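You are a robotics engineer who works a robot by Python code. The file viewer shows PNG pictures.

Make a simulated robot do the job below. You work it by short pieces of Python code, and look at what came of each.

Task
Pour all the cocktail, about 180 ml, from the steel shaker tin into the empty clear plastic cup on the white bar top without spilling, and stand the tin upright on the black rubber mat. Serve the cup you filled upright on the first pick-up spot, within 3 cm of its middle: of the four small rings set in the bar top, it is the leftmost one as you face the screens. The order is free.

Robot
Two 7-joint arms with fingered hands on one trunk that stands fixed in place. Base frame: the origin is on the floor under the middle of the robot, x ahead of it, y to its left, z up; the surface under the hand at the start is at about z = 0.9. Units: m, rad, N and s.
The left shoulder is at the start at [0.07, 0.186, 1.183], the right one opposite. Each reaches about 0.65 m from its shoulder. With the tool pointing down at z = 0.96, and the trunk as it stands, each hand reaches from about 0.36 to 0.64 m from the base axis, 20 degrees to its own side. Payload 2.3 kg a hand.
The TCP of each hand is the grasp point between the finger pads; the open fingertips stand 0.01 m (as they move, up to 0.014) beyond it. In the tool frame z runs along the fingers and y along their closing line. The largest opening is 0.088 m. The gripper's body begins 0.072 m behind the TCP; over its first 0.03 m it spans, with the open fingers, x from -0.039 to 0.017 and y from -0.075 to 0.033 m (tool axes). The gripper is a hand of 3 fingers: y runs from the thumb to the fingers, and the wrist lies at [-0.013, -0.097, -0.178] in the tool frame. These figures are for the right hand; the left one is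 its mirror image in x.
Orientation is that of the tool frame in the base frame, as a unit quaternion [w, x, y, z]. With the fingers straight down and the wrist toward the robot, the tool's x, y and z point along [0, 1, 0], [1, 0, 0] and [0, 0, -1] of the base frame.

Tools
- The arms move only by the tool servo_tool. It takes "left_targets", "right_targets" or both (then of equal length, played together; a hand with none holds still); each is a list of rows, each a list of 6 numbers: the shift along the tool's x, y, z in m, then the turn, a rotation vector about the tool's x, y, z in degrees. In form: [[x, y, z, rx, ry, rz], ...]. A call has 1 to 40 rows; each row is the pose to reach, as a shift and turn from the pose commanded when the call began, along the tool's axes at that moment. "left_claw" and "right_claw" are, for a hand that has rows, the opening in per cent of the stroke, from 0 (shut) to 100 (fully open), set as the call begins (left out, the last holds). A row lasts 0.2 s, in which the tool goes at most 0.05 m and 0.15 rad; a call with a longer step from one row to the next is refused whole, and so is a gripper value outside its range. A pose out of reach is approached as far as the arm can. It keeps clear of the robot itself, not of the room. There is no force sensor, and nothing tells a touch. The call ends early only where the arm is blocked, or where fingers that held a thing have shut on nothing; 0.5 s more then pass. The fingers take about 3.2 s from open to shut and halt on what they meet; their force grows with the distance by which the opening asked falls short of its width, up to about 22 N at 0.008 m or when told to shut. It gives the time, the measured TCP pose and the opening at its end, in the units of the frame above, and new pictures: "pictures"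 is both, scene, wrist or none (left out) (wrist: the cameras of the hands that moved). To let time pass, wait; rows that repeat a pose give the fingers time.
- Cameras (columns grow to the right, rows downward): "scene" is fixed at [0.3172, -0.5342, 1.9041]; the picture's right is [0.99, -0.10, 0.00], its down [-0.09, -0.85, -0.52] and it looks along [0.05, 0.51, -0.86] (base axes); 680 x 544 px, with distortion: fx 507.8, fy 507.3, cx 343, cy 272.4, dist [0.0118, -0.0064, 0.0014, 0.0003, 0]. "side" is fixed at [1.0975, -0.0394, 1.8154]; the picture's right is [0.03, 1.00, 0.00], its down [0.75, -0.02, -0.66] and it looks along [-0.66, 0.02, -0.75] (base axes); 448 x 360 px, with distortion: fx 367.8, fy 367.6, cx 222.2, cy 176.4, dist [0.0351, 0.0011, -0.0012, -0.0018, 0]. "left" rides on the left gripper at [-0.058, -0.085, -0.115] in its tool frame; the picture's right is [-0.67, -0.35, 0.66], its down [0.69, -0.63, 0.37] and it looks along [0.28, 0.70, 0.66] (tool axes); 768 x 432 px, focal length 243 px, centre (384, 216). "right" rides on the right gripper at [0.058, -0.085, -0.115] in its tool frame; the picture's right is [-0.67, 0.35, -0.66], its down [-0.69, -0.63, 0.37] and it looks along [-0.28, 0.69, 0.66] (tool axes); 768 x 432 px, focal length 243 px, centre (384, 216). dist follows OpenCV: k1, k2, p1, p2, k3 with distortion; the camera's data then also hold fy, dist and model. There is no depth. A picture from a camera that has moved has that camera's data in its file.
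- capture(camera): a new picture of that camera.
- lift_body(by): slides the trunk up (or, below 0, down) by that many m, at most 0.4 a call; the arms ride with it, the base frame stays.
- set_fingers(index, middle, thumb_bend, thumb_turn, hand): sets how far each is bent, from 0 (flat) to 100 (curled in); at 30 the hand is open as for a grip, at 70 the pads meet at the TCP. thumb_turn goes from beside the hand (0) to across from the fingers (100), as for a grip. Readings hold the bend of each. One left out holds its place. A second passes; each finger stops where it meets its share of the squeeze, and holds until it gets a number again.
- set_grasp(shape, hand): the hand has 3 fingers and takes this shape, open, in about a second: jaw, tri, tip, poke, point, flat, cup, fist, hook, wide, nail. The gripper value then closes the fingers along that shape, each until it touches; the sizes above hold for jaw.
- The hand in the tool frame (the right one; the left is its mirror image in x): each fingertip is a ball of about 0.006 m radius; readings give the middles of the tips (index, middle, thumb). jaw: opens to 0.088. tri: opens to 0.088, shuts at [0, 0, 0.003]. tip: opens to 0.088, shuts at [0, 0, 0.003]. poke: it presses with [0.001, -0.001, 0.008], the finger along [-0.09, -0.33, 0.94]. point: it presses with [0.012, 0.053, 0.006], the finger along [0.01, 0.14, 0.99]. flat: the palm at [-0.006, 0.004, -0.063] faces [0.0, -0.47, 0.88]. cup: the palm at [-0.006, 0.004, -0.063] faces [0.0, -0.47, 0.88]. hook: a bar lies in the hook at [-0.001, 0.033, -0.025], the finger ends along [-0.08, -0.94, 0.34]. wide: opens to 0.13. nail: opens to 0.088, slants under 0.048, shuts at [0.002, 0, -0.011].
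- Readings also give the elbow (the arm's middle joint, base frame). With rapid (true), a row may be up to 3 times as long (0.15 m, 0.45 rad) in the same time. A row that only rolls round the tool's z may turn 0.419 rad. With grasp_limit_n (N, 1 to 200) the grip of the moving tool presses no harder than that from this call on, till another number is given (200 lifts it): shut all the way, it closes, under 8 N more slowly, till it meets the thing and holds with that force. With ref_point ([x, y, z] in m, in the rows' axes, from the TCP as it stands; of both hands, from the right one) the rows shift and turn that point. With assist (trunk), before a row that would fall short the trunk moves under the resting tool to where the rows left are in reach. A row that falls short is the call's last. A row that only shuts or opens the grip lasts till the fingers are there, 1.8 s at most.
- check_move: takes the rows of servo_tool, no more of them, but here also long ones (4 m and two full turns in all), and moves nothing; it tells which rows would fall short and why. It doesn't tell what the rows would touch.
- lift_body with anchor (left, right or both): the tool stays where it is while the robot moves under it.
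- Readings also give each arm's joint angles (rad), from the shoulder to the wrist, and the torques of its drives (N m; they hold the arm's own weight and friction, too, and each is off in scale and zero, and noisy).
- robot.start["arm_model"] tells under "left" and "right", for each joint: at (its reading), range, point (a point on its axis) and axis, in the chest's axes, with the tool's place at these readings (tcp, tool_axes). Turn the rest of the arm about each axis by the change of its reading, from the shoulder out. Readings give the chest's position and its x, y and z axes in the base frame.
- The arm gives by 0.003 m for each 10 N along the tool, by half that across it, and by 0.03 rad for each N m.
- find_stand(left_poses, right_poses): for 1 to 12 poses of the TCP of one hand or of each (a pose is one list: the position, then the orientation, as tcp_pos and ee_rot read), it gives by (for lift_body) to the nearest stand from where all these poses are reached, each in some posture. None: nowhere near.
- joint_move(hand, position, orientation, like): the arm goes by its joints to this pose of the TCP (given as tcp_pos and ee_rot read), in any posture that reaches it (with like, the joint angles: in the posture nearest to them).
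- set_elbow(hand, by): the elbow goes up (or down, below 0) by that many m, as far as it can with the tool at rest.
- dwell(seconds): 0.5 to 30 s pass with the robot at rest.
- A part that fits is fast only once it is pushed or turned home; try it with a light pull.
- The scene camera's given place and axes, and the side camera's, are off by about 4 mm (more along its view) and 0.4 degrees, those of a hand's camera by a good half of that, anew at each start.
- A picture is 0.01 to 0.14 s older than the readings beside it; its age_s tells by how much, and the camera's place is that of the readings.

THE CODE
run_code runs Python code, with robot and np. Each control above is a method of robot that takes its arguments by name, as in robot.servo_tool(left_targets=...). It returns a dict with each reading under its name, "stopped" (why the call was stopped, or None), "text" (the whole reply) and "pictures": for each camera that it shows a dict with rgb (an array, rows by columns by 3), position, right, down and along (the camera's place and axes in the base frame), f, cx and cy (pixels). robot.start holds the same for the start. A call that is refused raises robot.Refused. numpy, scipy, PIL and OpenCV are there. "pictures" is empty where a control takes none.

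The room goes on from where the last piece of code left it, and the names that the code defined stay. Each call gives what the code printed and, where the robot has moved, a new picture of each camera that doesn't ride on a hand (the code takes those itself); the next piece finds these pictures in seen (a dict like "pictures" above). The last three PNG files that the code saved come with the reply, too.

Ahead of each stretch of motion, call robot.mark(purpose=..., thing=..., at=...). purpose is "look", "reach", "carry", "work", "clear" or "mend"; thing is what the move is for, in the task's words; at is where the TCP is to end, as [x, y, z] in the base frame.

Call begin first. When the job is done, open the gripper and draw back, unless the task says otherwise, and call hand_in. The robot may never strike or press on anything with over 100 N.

Request:
begin()

```text
The code runs in /workdir/runs/start0.
time: 0.0
left_tcp_pos: [0.39, 0.1326, 1.332]
left_ee_rot: [-0.001, 0.708, 0.706, 0.001]
left_gripper_width: 0.0878
left_shape: jaw
left_bend: [30.0, 30.0, 30.0, 97.0]
left_fingertips: [[-0.0053, 0.0484, 0.0023], [0.0083, 0.0496, 0.0025], [-0.0004, -0.0499, 0.0016]]
left_joint angles: [2.639, 0.44, 1.412, 1.138, 1.906, 1.751, -2.445]
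left_joint torques: [4.39, -0.08, 1.23, -1.7, -0.22, -0.33, 0.09]
left_elbow: [0.1795, 0.2636, 1.3741]
right_tcp_pos: [0.362, -0.276, 1.3277]
right_ee_rot: [-0.001, 0.707, 0.707, 0.0]
right_gripper_width: 0.0878
right_shape: jaw
right_bend: [30.0, 30.0, 30.0, 97.0]
right_fingertips: [[0.0049, 0.049, 0.0025], [-0.0088, 0.0502, 0.0024], [0.0003, -0.0508, 0.0018]]
right_joint angles: [2.972, 0.749, 0.892, 1.203, -1.042, -1.662, 0.293]
right_joint torques: [3.91, -3.64, 2.05, -0.71, -0.03, 0.41, 0.06]
right_elbow: [0.1147, -0.3312, 1.3566]
trunk travel left (down, up): [-0.741, 0.099]
chest position: [0.0035, 0.0005, 1.1833]
chest axes: [[1.0, -0.0002, -0.0035], [0.0002, 1.0, 0.001], [0.0035, -0.001, 1.0]]
at 0 s; pictures: scene, side
```

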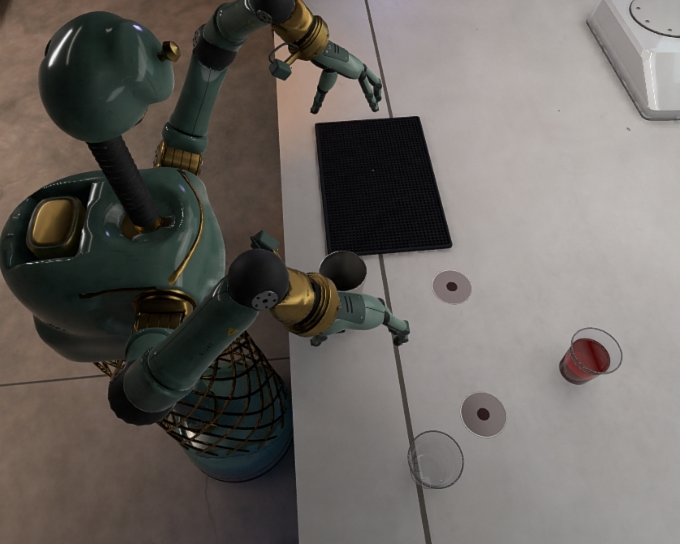

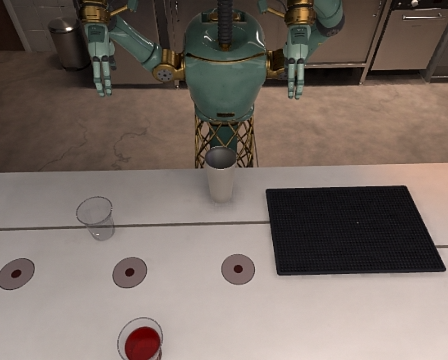

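```python
from PIL import Image
import cv2, json
print(robot.start.keys())
print(robot.start['arm_model'])
P={}
for c in ['scene','side','left','right']:
    r=robot.capture(camera=c)
    P[c]=r['pictures'][c]
    print(c,{k:v for k,v in P[c].items() if k!='rgb'})
def sv(p,name,s=2,box=None):
    im=Image.fromarray(np.asarray(p['rgb']).astype('uint8'))
    if box: im=im.crop(box)
    im=im.resize((int(im.width*s),int(im.height*s)),Image.LANCZOS); im.save(name)
sv(P['side'],'side.png',3)
sv(P['left'],'left.png',2)
sv(P['right'],'right.png',2)
```

```text
dict_keys(['stopped', 'text', 'time', 'left_tcp_pos', 'left_ee_rot', 'left_gripper_width', 'left_shape', 'left_bend', 'left_fingertips', 'left_joint angles', 'left_joint torques', 'left_elbow', 'right_tcp_pos', 'right_ee_rot', 'right_gripper_width', 'right_shape', 'right_bend', 'right_fingertips', 'right_joint angles', 'right_joint torques', 'right_elbow', 'trunk travel left (down, up)', 'chest position', 'chest axes', 'pictures', 'arm_model'])
{'left': {'at': [2.63841, 0.44035, 1.41215, 1.13743, 1.9052, 1.75091, -2.44451], 'range': [[-1.15192, 2.96706], [-0.40143, 2.56563], [-2.56563, 2.56563], [0.03491, 2.51327], [-2.86234, 2.86234], [-2.00713, 2.00713], [-3.00197, 3.00197]], 'point': [[0.0658, 0.1334, -0.0002], [0.0658, 0.1871, -0.0002], [0.0956, 0.2164, 0.0542], [0.1728, 0.2643, 0.1881], [0.2118, 0.2392, 0.2425], [0.2823, 0.1486, 0.3287], [0.3156, 0.1485, 0.285]], 'axis': [[0.0, -1.0, 0.001], [-0.8778, 0.0005, 0.4791], [-0.4334, -0.427, -0.7936], [0.8345, 0.1423, -0.5323], [-0.4908, 0.6311, -0.6007], [0.5104, 0.767, 0.3887], [-0.6067, 0.0009, 0.7949]], 'slides': [False, False, False, False, False, False, False], 'tcp': [0.3802, 0.1357, 0.1515], 'tool_axes': [[0.0001, 1.0, -0.0011], [1.0, -0.0001, 0.0061], [0.0061, -0.0011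, -1.0]]}, 'right': {'at': [2.97177, 0.74892, 0.89099, 1.20218, -1.04126, -1.66155, 0.29234], 'range': [[-1.15192, 2.96706], [-0.40143, 2.56563], [-2.56563, 2.56563], [0.03491, 2.51327], [-2.86234, 2.86234], [-2.00713, 2.00713], [-3.00197, 3.00197]], 'point': [[0.0658, -0.131, 0.0001], [0.0658, -0.1847, 0.0001], [0.0742, -0.2314, 0.0498], [0.1099, -0.3272, 0.1752], [0.1542, -0.3272, 0.2312], [0.2552, -0.286, 0.3245], [0.2886, -0.286, 0.2808]], 'axis': [[0.0, -1.0, 0.001], [0.9862, -0.0002, -0.1655], [0.1212, -0.6801, 0.723], [-0.6961, 0.461, 0.5503], [0.7037, 0.2867, 0.65], [0.2291, -0.9577, 0.1743], [0.6059, 0.0002, -0.7955]], 'slides': [False, False, False, False, False, False, False], 'tcp': [0.353, -0.2733, 0.1472], 'tool_axes': [[0.0002, 1.0, 0.0003], [1.0, -0.0002, 0.0051], [0.0051, 0.0003, -1.0]]}}
scene {'position': array([ 0.3172, -0.5342,  1.9041]), 'right': array([ 0.9946, -0.104 ,  0.    ]), 'down': array([-0.089 , -0.8514, -0.5169]), 'along': array([ 0.0538,  0.5141, -0.856 ]), 'f': 507.8, 'cx': 343.0, 'cy': 272.4, 'fy': 507.3, 'dist': array([ 0.0118, -0.0064,  0.0014,  0.0003,  0.    ]), 'model': 'radial', 'age_s': 0.092}
side {'position': array([ 1.0975, -0.0394,  1.8154]), 'right': array([0.0333, 0.9994, 0.    ]), 'down': array([ 0.7487, -0.0249, -0.6625]), 'along': array([-0.6621,  0.022 , -0.7491]), 'f': 367.8, 'cx': 222.2, 'cy': 176.4, 'fy': 367.6, 'dist': array([ 0.0351,  0.0011, -0.0012, -0.0018,  0.    ]), 'model': 'radial', 'age_s': 0.074}
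left {'position': array([0.3044, 0.0742, 1.448 ]), 'right': array([-0.3489, -0.6692, -0.6561]), 'down': array([-0.6296,  0.686 , -0.365 ]), 'along': array([ 0.6942,  0.2857, -0.6606]), 'f': 242.8, 'cx': 384.0, 'cy': 216.0, 'age_s': 0.066}
right {'position': array([ 0.2766, -0.2185,  1.4413]), 'right': array([ 0.3492, -0.6715,  0.6536]), 'down': array([-0.6311, -0.6841, -0.3656]), 'along': array([ 0.6927, -0.2848, -0.6626]), 'f': 242.8, 'cx': 384.0, 'cy': 216.0, 'age_s': 0.093}
at 0 s; pictures: side.png, left.png, right.png
```

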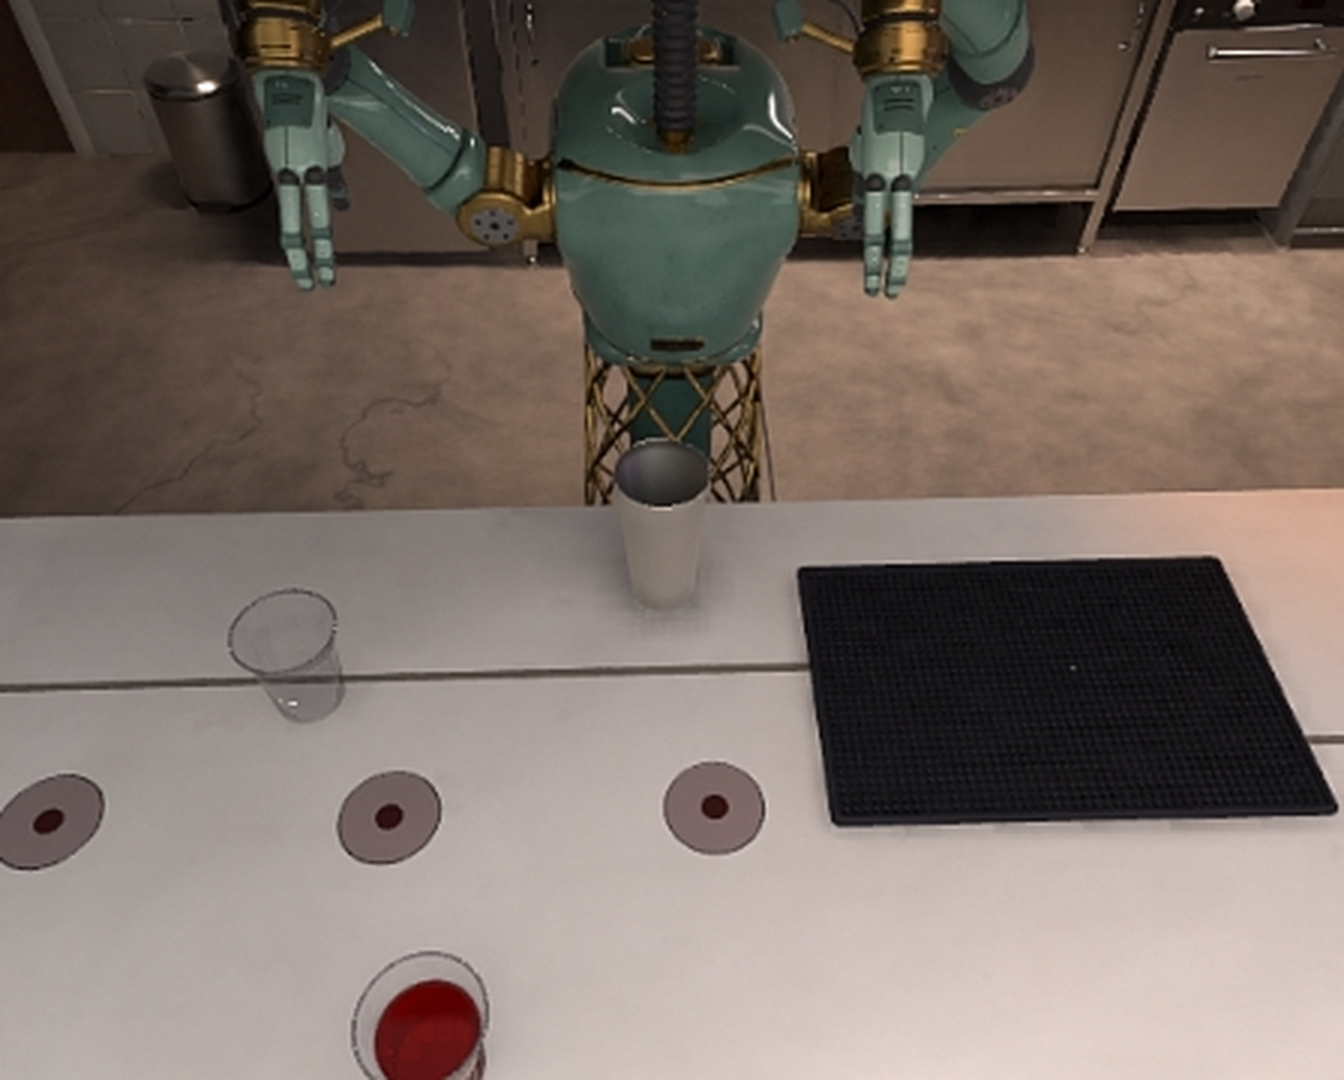

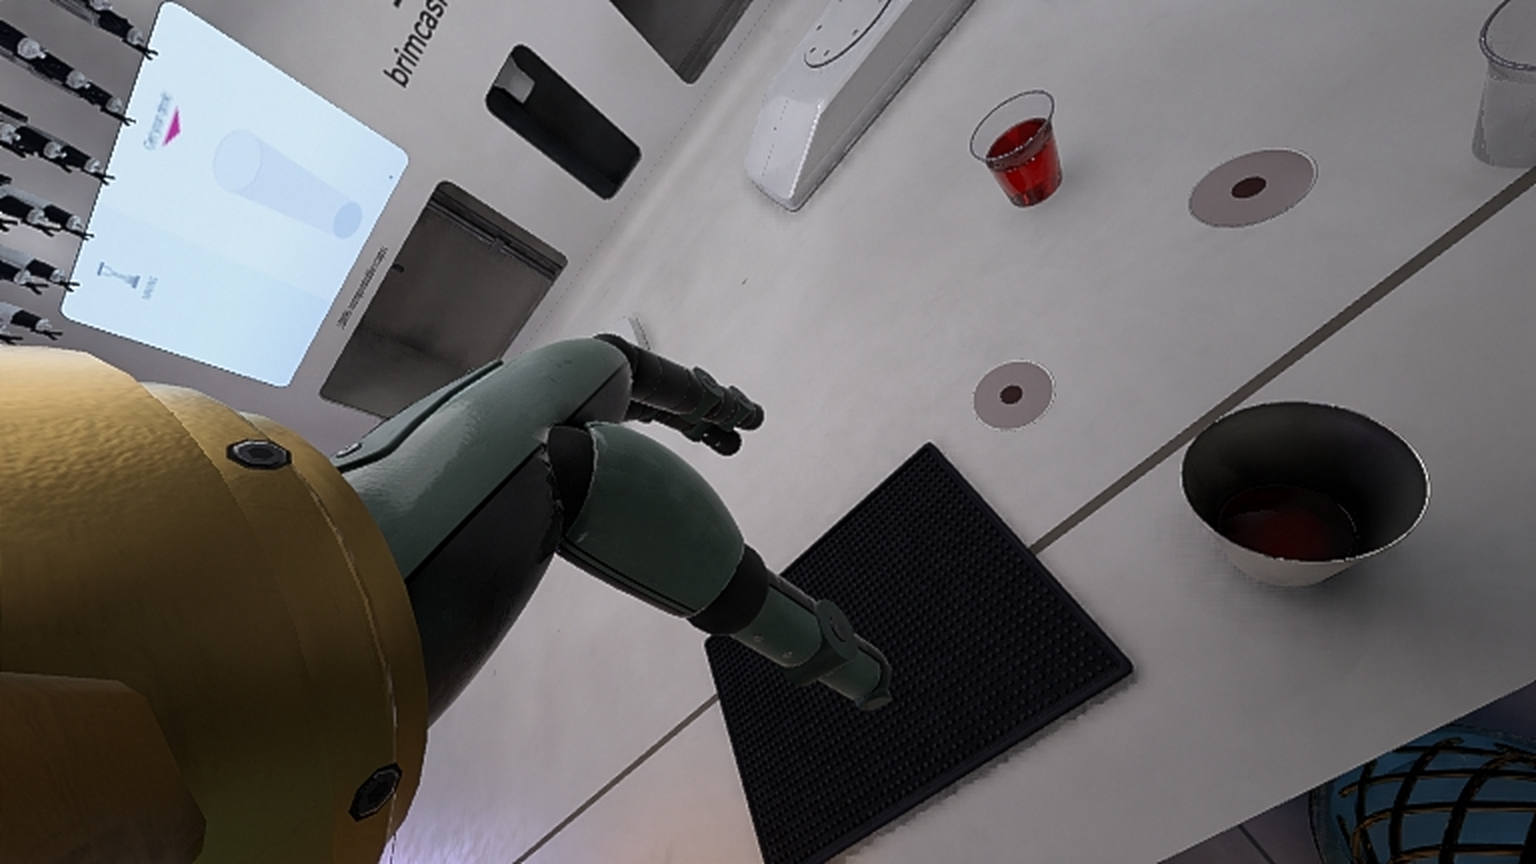

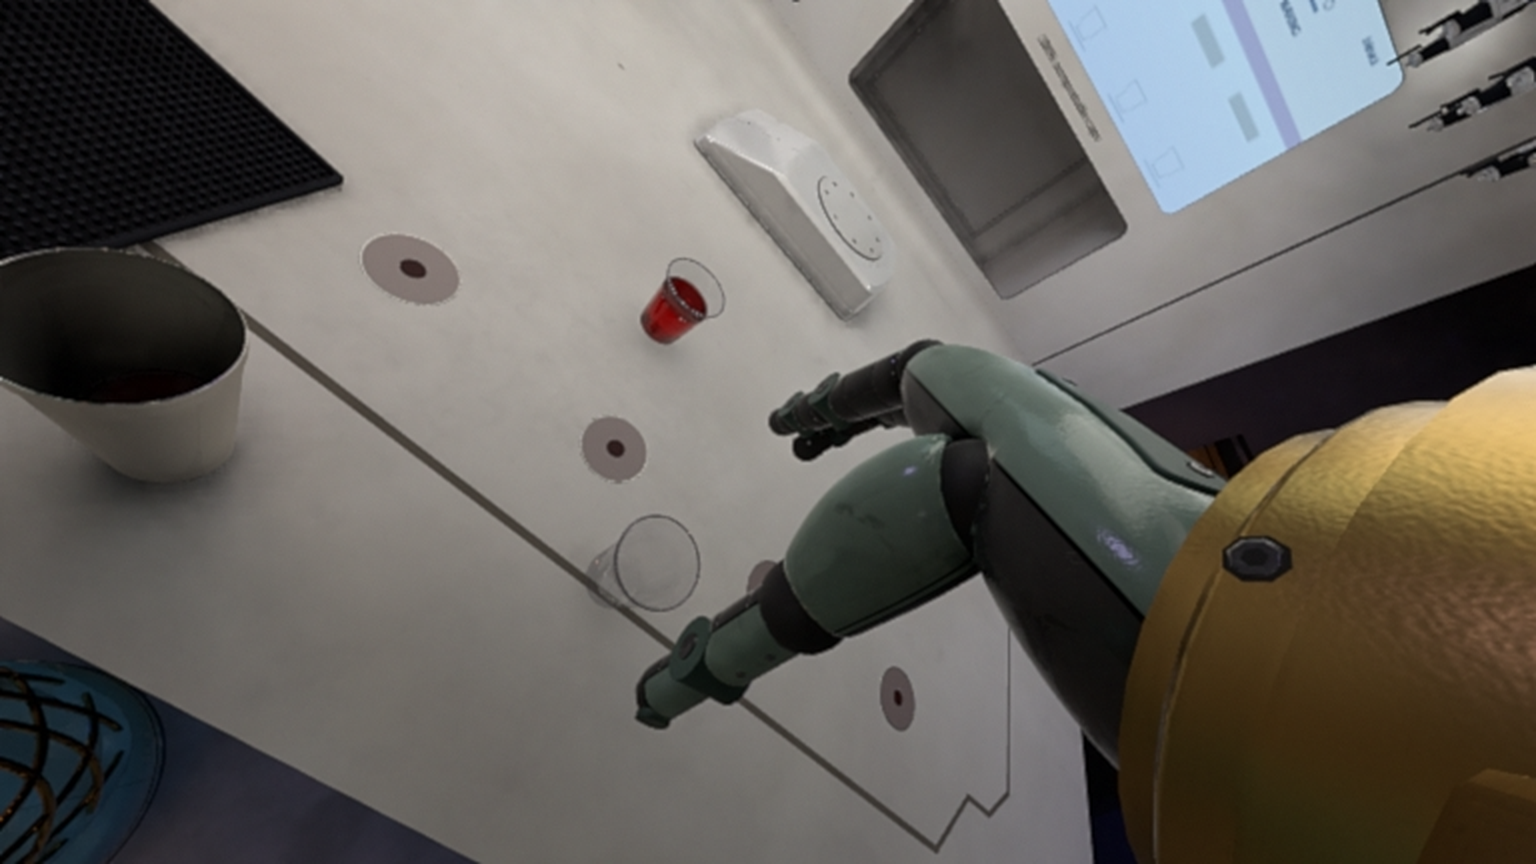

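```python
def ray(p,u,v):
    K=np.array([[p['f'],0,p['cx']],[0,p.get('fy',p['f']),p['cy']],[0,0,1]])
    d=np.array(p.get('dist',np.zeros(5)),float)
    x,y=cv2.undistortPoints(np.array([[[u,v]]],float),K,d)[0,0]
    r=x*np.array(p['right'])+y*np.array(p['down'])+np.array(p['along'])
    return np.array(p['position']),r/np.linalg.norm(r)
def hit(p,u,v,z):
    o,r=ray(p,u,v); return o+r*(z-o[2])/r[2]
def proj(p,X):
    X=np.atleast_2d(X)-np.array(p['position'])
    C=np.c_[X@p['right'],X@p['down'],X@p['along']]
    K=np.array([[p['f'],0,p['cx']],[0,p.get('fy',p['f']),p['cy']],[0,0,1]])
    return cv2.projectPoints(C,np.zeros(3),np.zeros(3),K,np.array(p.get('dist',np.zeros(5)),float))[0][:,0]
def tri(obs):
    A=np.zeros((3,3));b=np.zeros(3);R=[]
    for p,u,v in obs:
        o,r=ray(p,u,v);M=np.eye(3)-np.outer(r,r);A+=M;b+=M@o;R.append((o,M))
    X=np.linalg.solve(A,b)
    return X.round(4),[round(np.linalg.norm(M@(X-o)),4) for o,M in R]
S,D,L,Rr=P['scene'],P['side'],P['left'],P['right']
print('ring1',tri([(S,452,286.5),(D,714/3-.33,807/3-.33),(L,1011/2-.25,394/2-.25),(Rr,413/2-.25,268/2-.25)]))
print('ring2',tri([(S,483.5,414),(D,389/3-.33,817/3-.33),(L,1249/2-.25,187/2-.25),(Rr,615/2-.25,448/2-.25)]))
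print('ring3',hit(D,48/3,820/3,.9),'ring4',hit(Rr,898/2,698/2,.9))
print('tin top',tri([(S,343,270),(D,662/3,472/3),(L,1305/2,482/2)]))
print('cup top',tri([(S,436,459),(D,283/3,631/3),(Rr,657/2,563/2)]))
print('red cup top',tri([(S,596.5,351),(L,1013/2,127/2),(Rr,696/2,289/2)]))
for uv in [(316,123),(419,116),(453,247),(328,256)]: print(hit(S,*uv,.905))
for uv in [(798,568),(1217,558),(1338,812),(832,825)]: print(hit(D,uv[0]/3,uv[1]/3,.905))
sv(S,'a.png',5,(300,220,520,500))
sv(D,'b.png',8,(60,130,260,260))
sv(Rr,'c.png',6,(260,230,400,330))
```

```text
ring1 (array([0.6256, 0.0148, 0.8977]), [np.float64(0.0068), np.float64(0.0044), np.float64(0.005), np.float64(0.0016)])
ring2 (array([ 0.6247, -0.278 ,  0.8979]), [np.float64(0.0061), np.float64(0.0046), np.float64(0.0051), np.float64(0.0016)])
ring3 [ 0.61519388 -0.57186927  0.9       ] ring4 [ 0.62321482 -0.8789435   0.9       ]
tin top (array([ 0.3691, -0.0247,  1.0709]), [np.float64(0.0034), np.float64(0.0054), np.float64(0.0026)])
cup top (array([ 0.4908, -0.3716,  0.9994]), [np.float64(0.0046), np.float64(0.0049), np.float64(0.0005)])
red cup top (array([ 0.8385, -0.2098,  0.9983]), [np.float64(0.0043), np.float64(0.0032), np.float64(0.0023)])
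[0.35569642 0.55960658 0.905     ]
[0.64703513 0.55725481 0.905     ]
[0.64647433 0.10881869 0.905     ]
[0.34969229 0.11422061 0.905     ]
[0.35286478 0.12580055 0.905     ]
[0.35401638 0.57456675 0.905     ]
[0.64883568 0.5731043  0.905     ]
[0.64879834 0.12272668 0.905     ]
at 0 s; pictures: a.png, b.png, c.png
```

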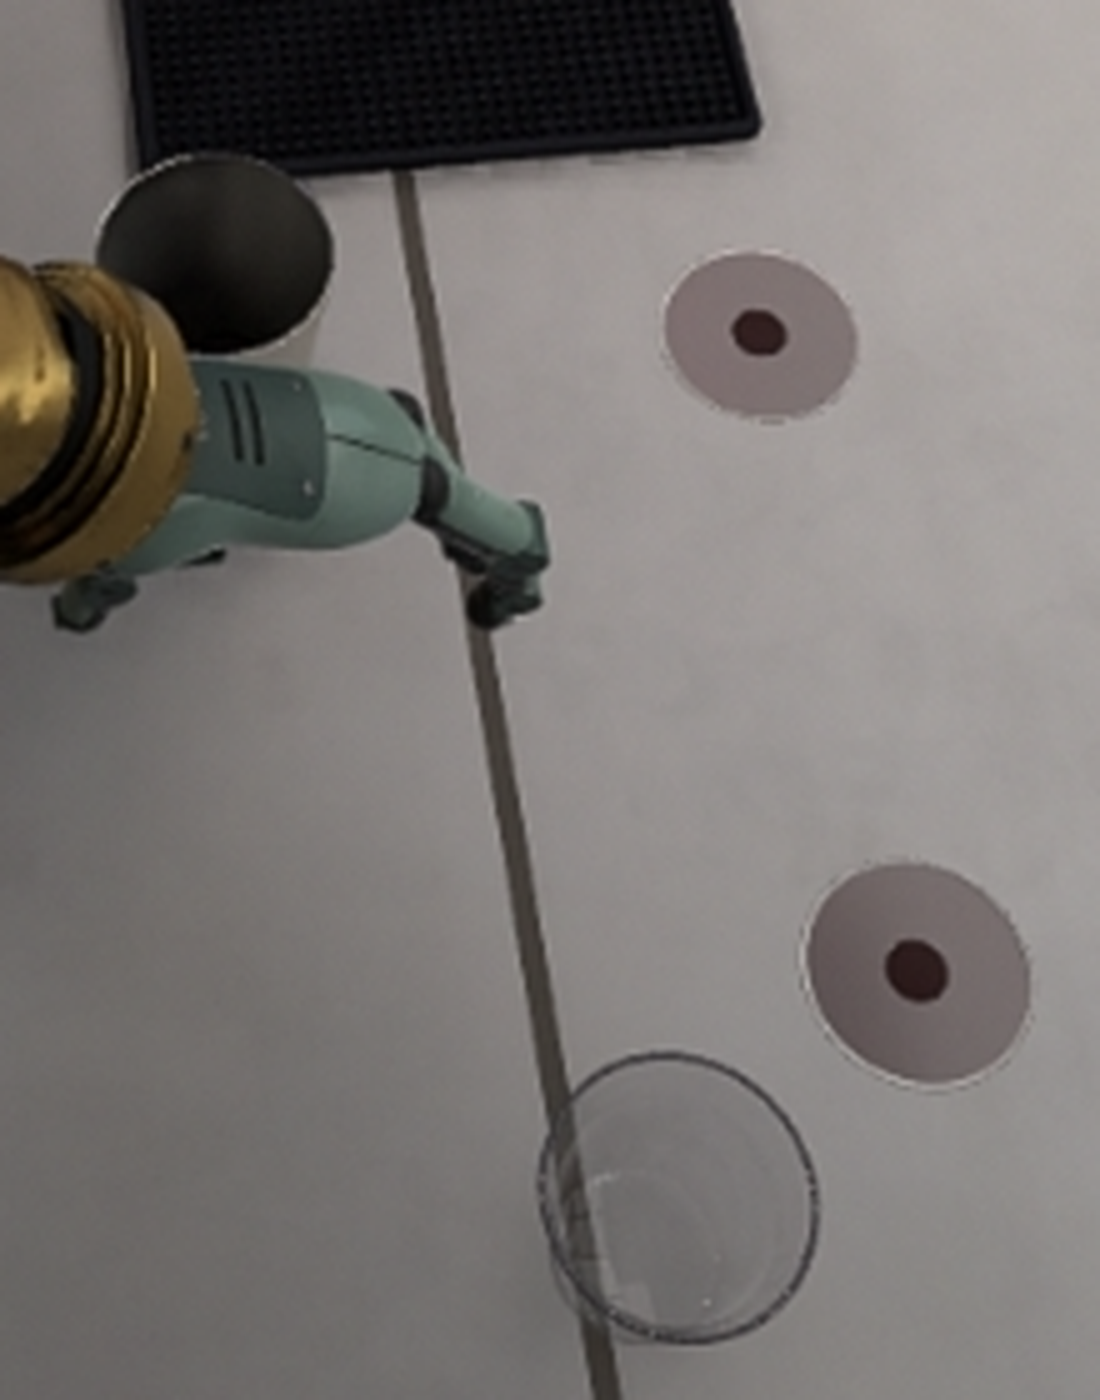

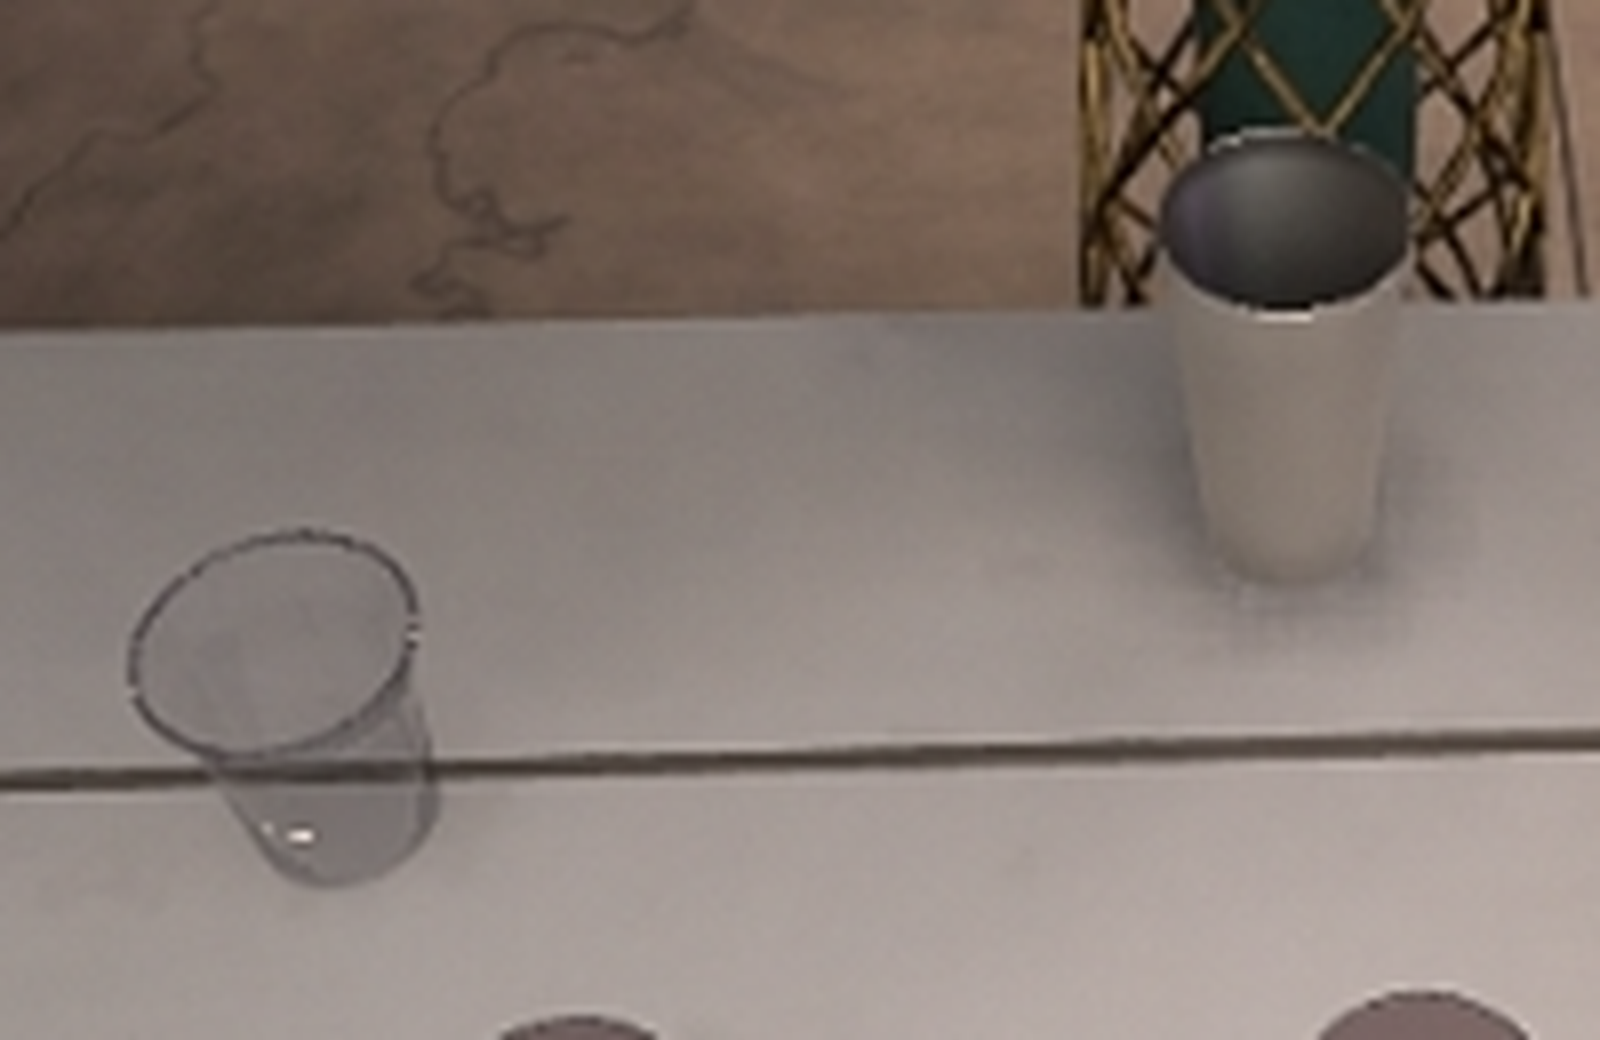

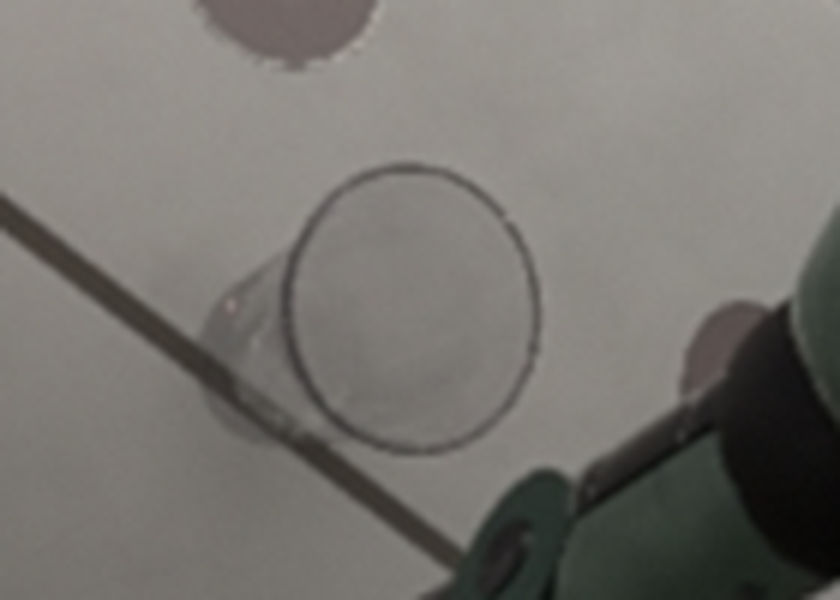

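```python
from scipy.optimize import least_squares
from scipy.spatial.transform import Rotation as Rot
def cz(pts,s,o=(0,0)): return (np.array(pts,float)+.5)/s-.5+np.array(o)
cams=['scene','side','left','right']
pt_obs={'r1':{'scene':cz([759,332],5,(300,220)),'side':cz([714,807],3),'left':cz([1011,394],2),'right':cz([413,268],2)},
'r2':{'scene':cz([917,970],5,(300,220)),'side':cz([389,817],3),'left':cz([1249,187],2),'right':cz([615,448],2)},
'm1':{'scene':cz([762,134],5,(300,220)),'side':cz([832,823],3),'left':cz([930,442],2),'right':cz([344,179],2)},
'm2':{'side':cz([798,568],3),'left':cz([1134,667],2)}}
circ={'tin':{'scene':cz([(98,250),(125,188),(210,152),(290,180),(333,250),(310,315),(230,352)],5,(300,220)),
 'side':cz([(1160,220),(1200,155),(1280,130),(1370,160),(1410,220),(1370,290),(1288,316),(1200,290)],8,(60,130)),
 'left':cz([(1182,472),(1215,420),(1290,401),(1380,422),(1429,490),(1400,540),(1310,563),(1220,535)],2),
 'right':cz([(80,247),(180,266),(246,330),(215,385),(120,403),(30,392),(10,258)],2)},
 'cup':{'scene':cz([(541,1190),(580,1090),(668,1054),(770,1095),(817,1200),(790,1290),(690,1340),(590,1300)],5,(300,220)),
 'side':cz([(132,675),(190,575),(305,535),(390,565),(414,625),(360,712),(240,756),(160,730)],8,(60,130)),
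 'right':cz([(287,305),(325,207),(410,168),(500,212),(537,315),(500,415),(415,451),(325,405)],6,(260,230))}}
def adj(p,x):
    q=dict(p);R=Rot.from_rotvec(x[3:]).as_matrix()
    q['position']=np.array(p['position'])+x[:3]
    for k in['right','down','along']:q[k]=R@np.array(p[k])
    return q
pn=list(pt_obs)
def unpack(x):
    C={c:adj(P[c],x[6*i:6*i+6]) for i,c in enumerate(cams)}
    pts={n:x[24+3*i:27+3*i] for i,n in enumerate(pn)}
    return C,pts,{'tin':x[36:40],'cup':x[40:44]}
def res(x):
    C,pts,cs=unpack(x);r=[]
    for i,c in enumerate(cams):
        k=1 if i<2 else .55
        r+=list(x[6*i:6*i+3]/(.003*k))+list(x[6*i+3:6*i+6]/(.005*k))
    for n in pn:
        for c,uv in pt_obs[n].items(): r+=list((proj(C[c],pts[n])[0]-uv)/(.4 if n[0]=='r' else 1))
    r.append((pts['r1'][2]-pts['r2'][2])/.0003)
    for n in cs:
        for c,U in circ[n].items():
            for uv in U:
                h=hit(C[c],*uv,cs[n][2]); d=np.linalg.norm(h-C[c]['position'])
                r.append((np.linalg.norm(h[:2]-cs[n][:2])-cs[n][3])/(d/C[c]['f']*.7))
    return np.array(r)
x0=np.r_[np.zeros(24),.625,.015,.9,.625,-.278,.9,.648,.118,.905,.35,.118,.905,.369,-.025,1.07,.045,.49,-.372,1.0,.047]
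s=least_squares(res,x0,x_scale=.003)
C,pts,cs=unpack(s.x);print(s.cost,len(s.fun),pts,cs,s.x[:24].reshape(4,6).round(4))
print(np.sqrt(np.diag(np.linalg.inv(s.jac.T@s.jac)))[24:].round(4))
def circle(c,r,n=60,R=np.eye(3)):
    a=np.linspace(0,2*np.pi,n);return np.array(c)+np.c_[r*np.cos(a),r*np.sin(a),0*a]@R.T
def overlay(p,curves,s,box):
    im=Image.fromarray(np.asarray(p['rgb']).astype('uint8')).crop(box)
    im=np.array(im.resize((im.width*s,im.height*s),Image.LANCZOS))
    for cu in curves:
        uv=(proj(p,cu)-np.array(box[:2])+.5)*s-.5
        for u in uv: cv2.circle(im,tuple(int(round(a)) for a in u),1,(0,255,0),-1)
    return im
tin=cs['tin'];cup=cs['cup']
cv=[circle(tin[:3],tin[3]),circle([*tin[:2],.9],.03),circle(cup[:3],cup[3]),circle([*cup[:2],.9],.035)]
Image.fromarray(overlay(C['side'],cv,7,(60,130,260,260))).save('a.png')
Image.fromarray(overlay(C['right'],cv,4,(0,100,380,330))).save('b.png')
Image.fromarray(overlay(C['left'],cv,4,(560,0,768,310))).save('c.png')
```

```text
9.26677257354503 107 {'r1': array([0.62535296, 0.01499683, 0.90013765]), 'r2': array([ 0.62472532, -0.27721501,  0.90012422]), 'm1': array([0.64718089, 0.11968712, 0.90574411]), 'm2': array([0.35323812, 0.11990447, 0.90633965])} {'tin': array([ 0.37099811, -0.02475125,  1.07482297,  0.04547913]), 'cup': array([ 0.49328954, -0.37027278,  1.00704066,  0.04607576])} [[ 0.0001  0.0009 -0.0003  0.0045 -0.0034  0.0016]
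 [ 0.0011 -0.0007  0.0008 -0.002  -0.0002  0.002 ]
 [-0.0016 -0.0006 -0.0011  0.0002  0.0027 -0.0006]
 [ 0.0012  0.0005  0.0009 -0.0006 -0.0012 -0.0011]]
[0.0018 0.0017 0.0029 0.0018 0.0017 0.0029 0.0023 0.0023 0.0039 0.002
 0.0023 0.0059 0.0014 0.0014 0.0023 0.0003 0.0016 0.0017 0.0026 0.0004]
at 0 s; pictures: a.png, b.png, c.png
```

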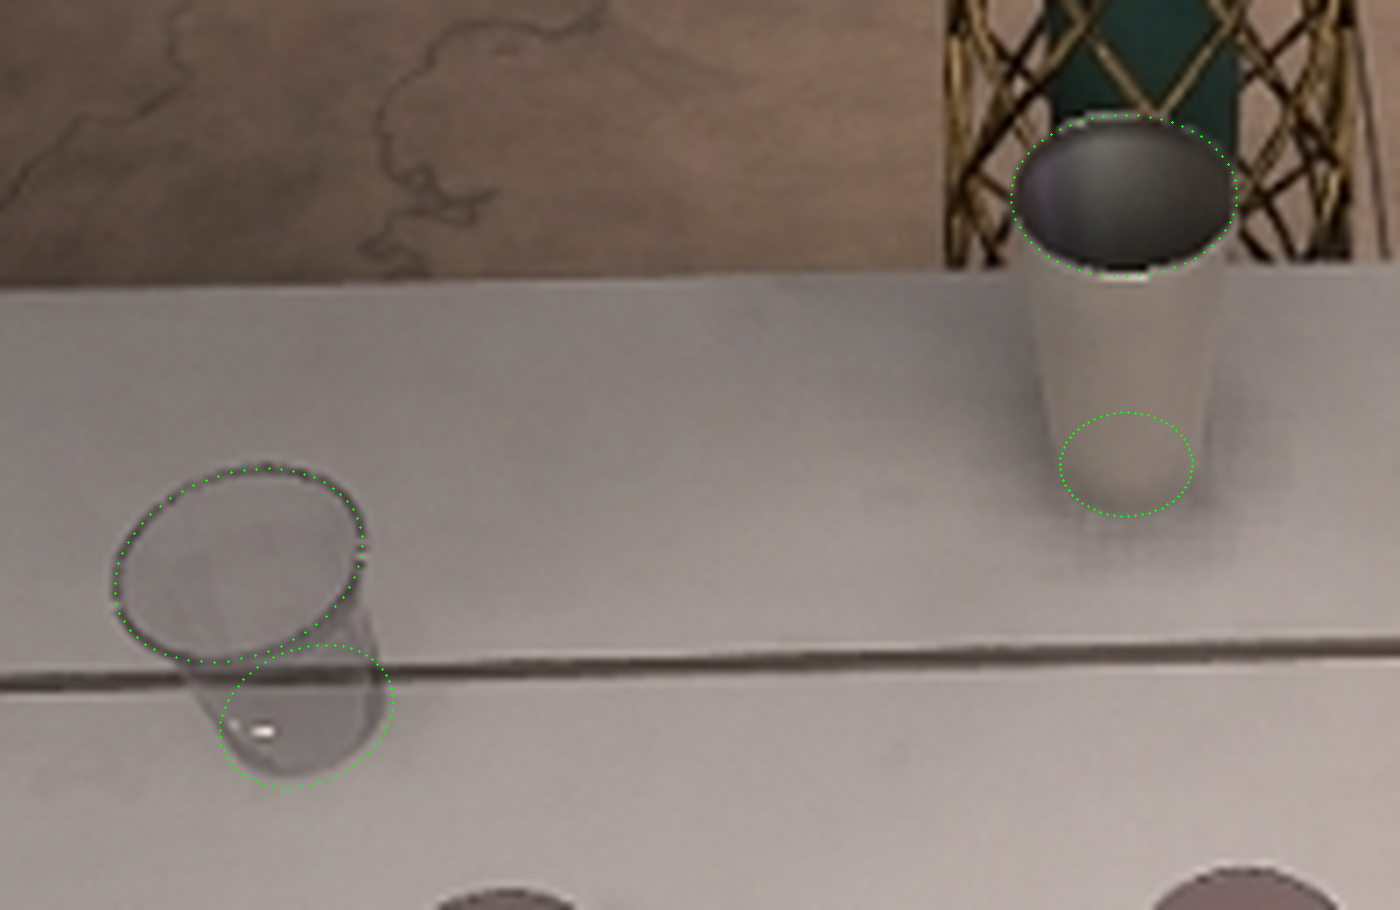

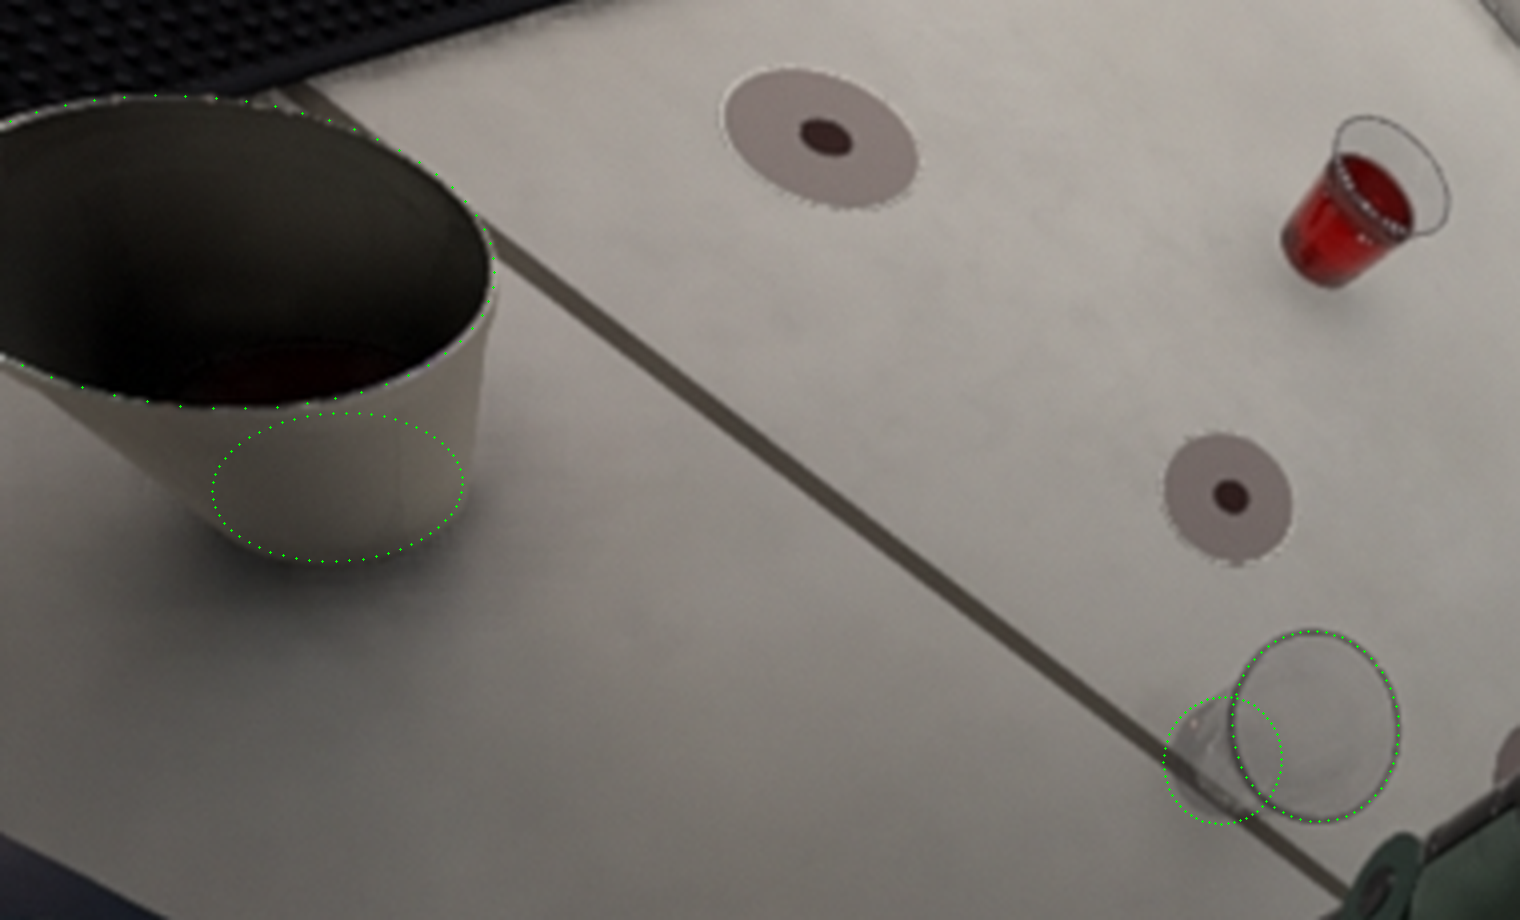

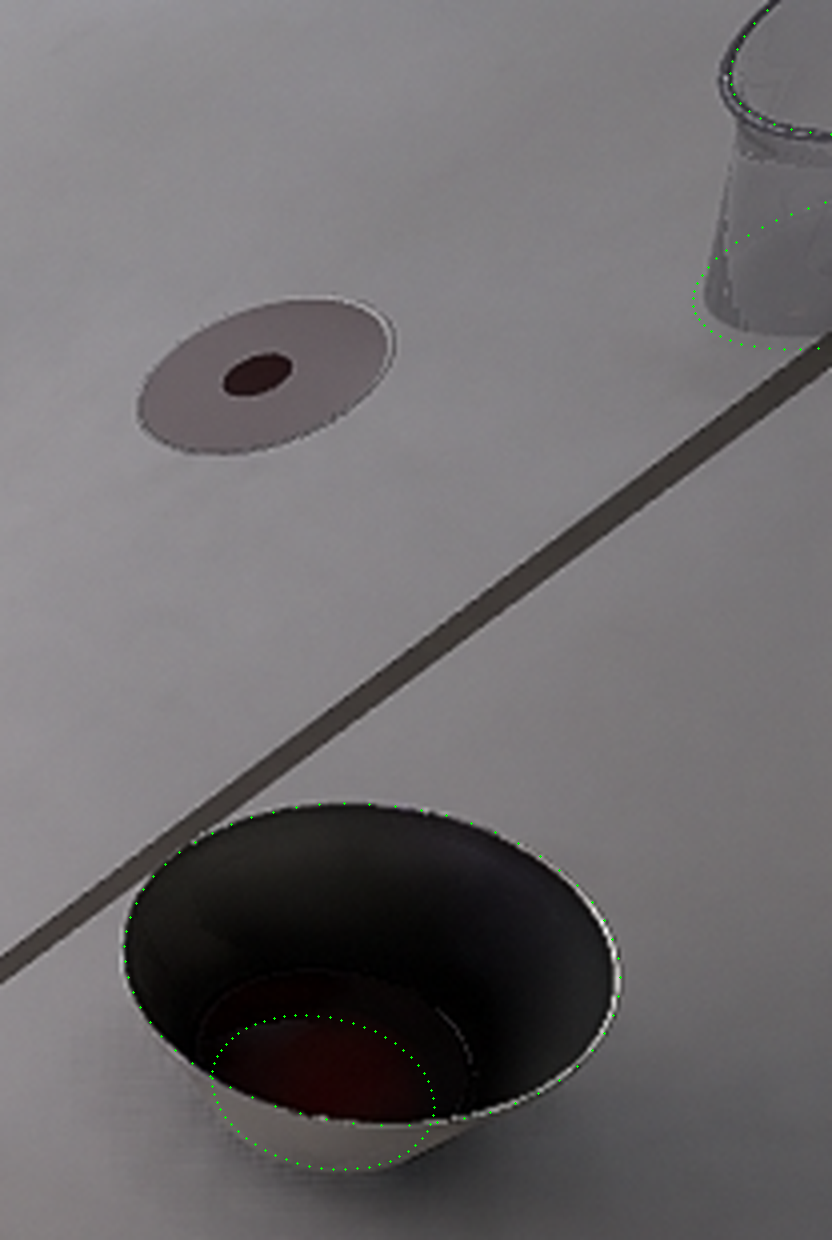

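```python
st=robot.start
def q2R(q): return Rot.from_quat([q[1],q[2],q[3],q[0]]).as_matrix()
def R2q(R):
    q=Rot.from_matrix(R).as_quat();return [float(q[3]),*map(float,q[:3])]
def rect(p,hand,st,x=0,s=4000):
    ys=np.arange(-.16,.09,1/s);zs=np.arange(-.24,.04,1/s)
    Y,Z=np.meshgrid(ys,zs)
    X=np.c_[np.full(Y.size,x),Y.ravel(),Z.ravel()]@q2R(st[hand+'_ee_rot']).T+st[hand+'_tcp_pos']
    uv=proj(p,X).reshape(*Y.shape,2).astype('float32')
    im=cv2.remap(np.asarray(p['rgb']).astype('uint8'),uv[...,0],uv[...,1],cv2.INTER_CUBIC)
    for y in np.arange(-.16,.09,.02):
        u=int((y+.16)*s);cv2.line(im,(u,0),(u,im.shape[0]),(255,255,0),1);cv2.putText(im,'%.2f'%y,(u+2,14),0,.45,(255,0,0))
    for z in np.arange(-.24,.04,.02):
        v=int((z+.24)*s);cv2.line(im,(0,v),(im.shape[1],v),(255,255,0),1);cv2.putText(im,'%.2f'%z,(2,v-2),0,.45,(255,0,0))
    return im
Image.fromarray(rect(C['scene'],'left',st)).save('a.png')
Image.fromarray(rect(P['left'],'left',st)).save('b.png')
for uv in [(272,20),(298,540)]: print(hit(C['scene'],*uv,.9))
```

```text
[0.24900115 1.0777127  0.9       ]
[ 0.24861037 -0.46090006  0.9       ]
at 0 s; pictures: a.png, b.png
```

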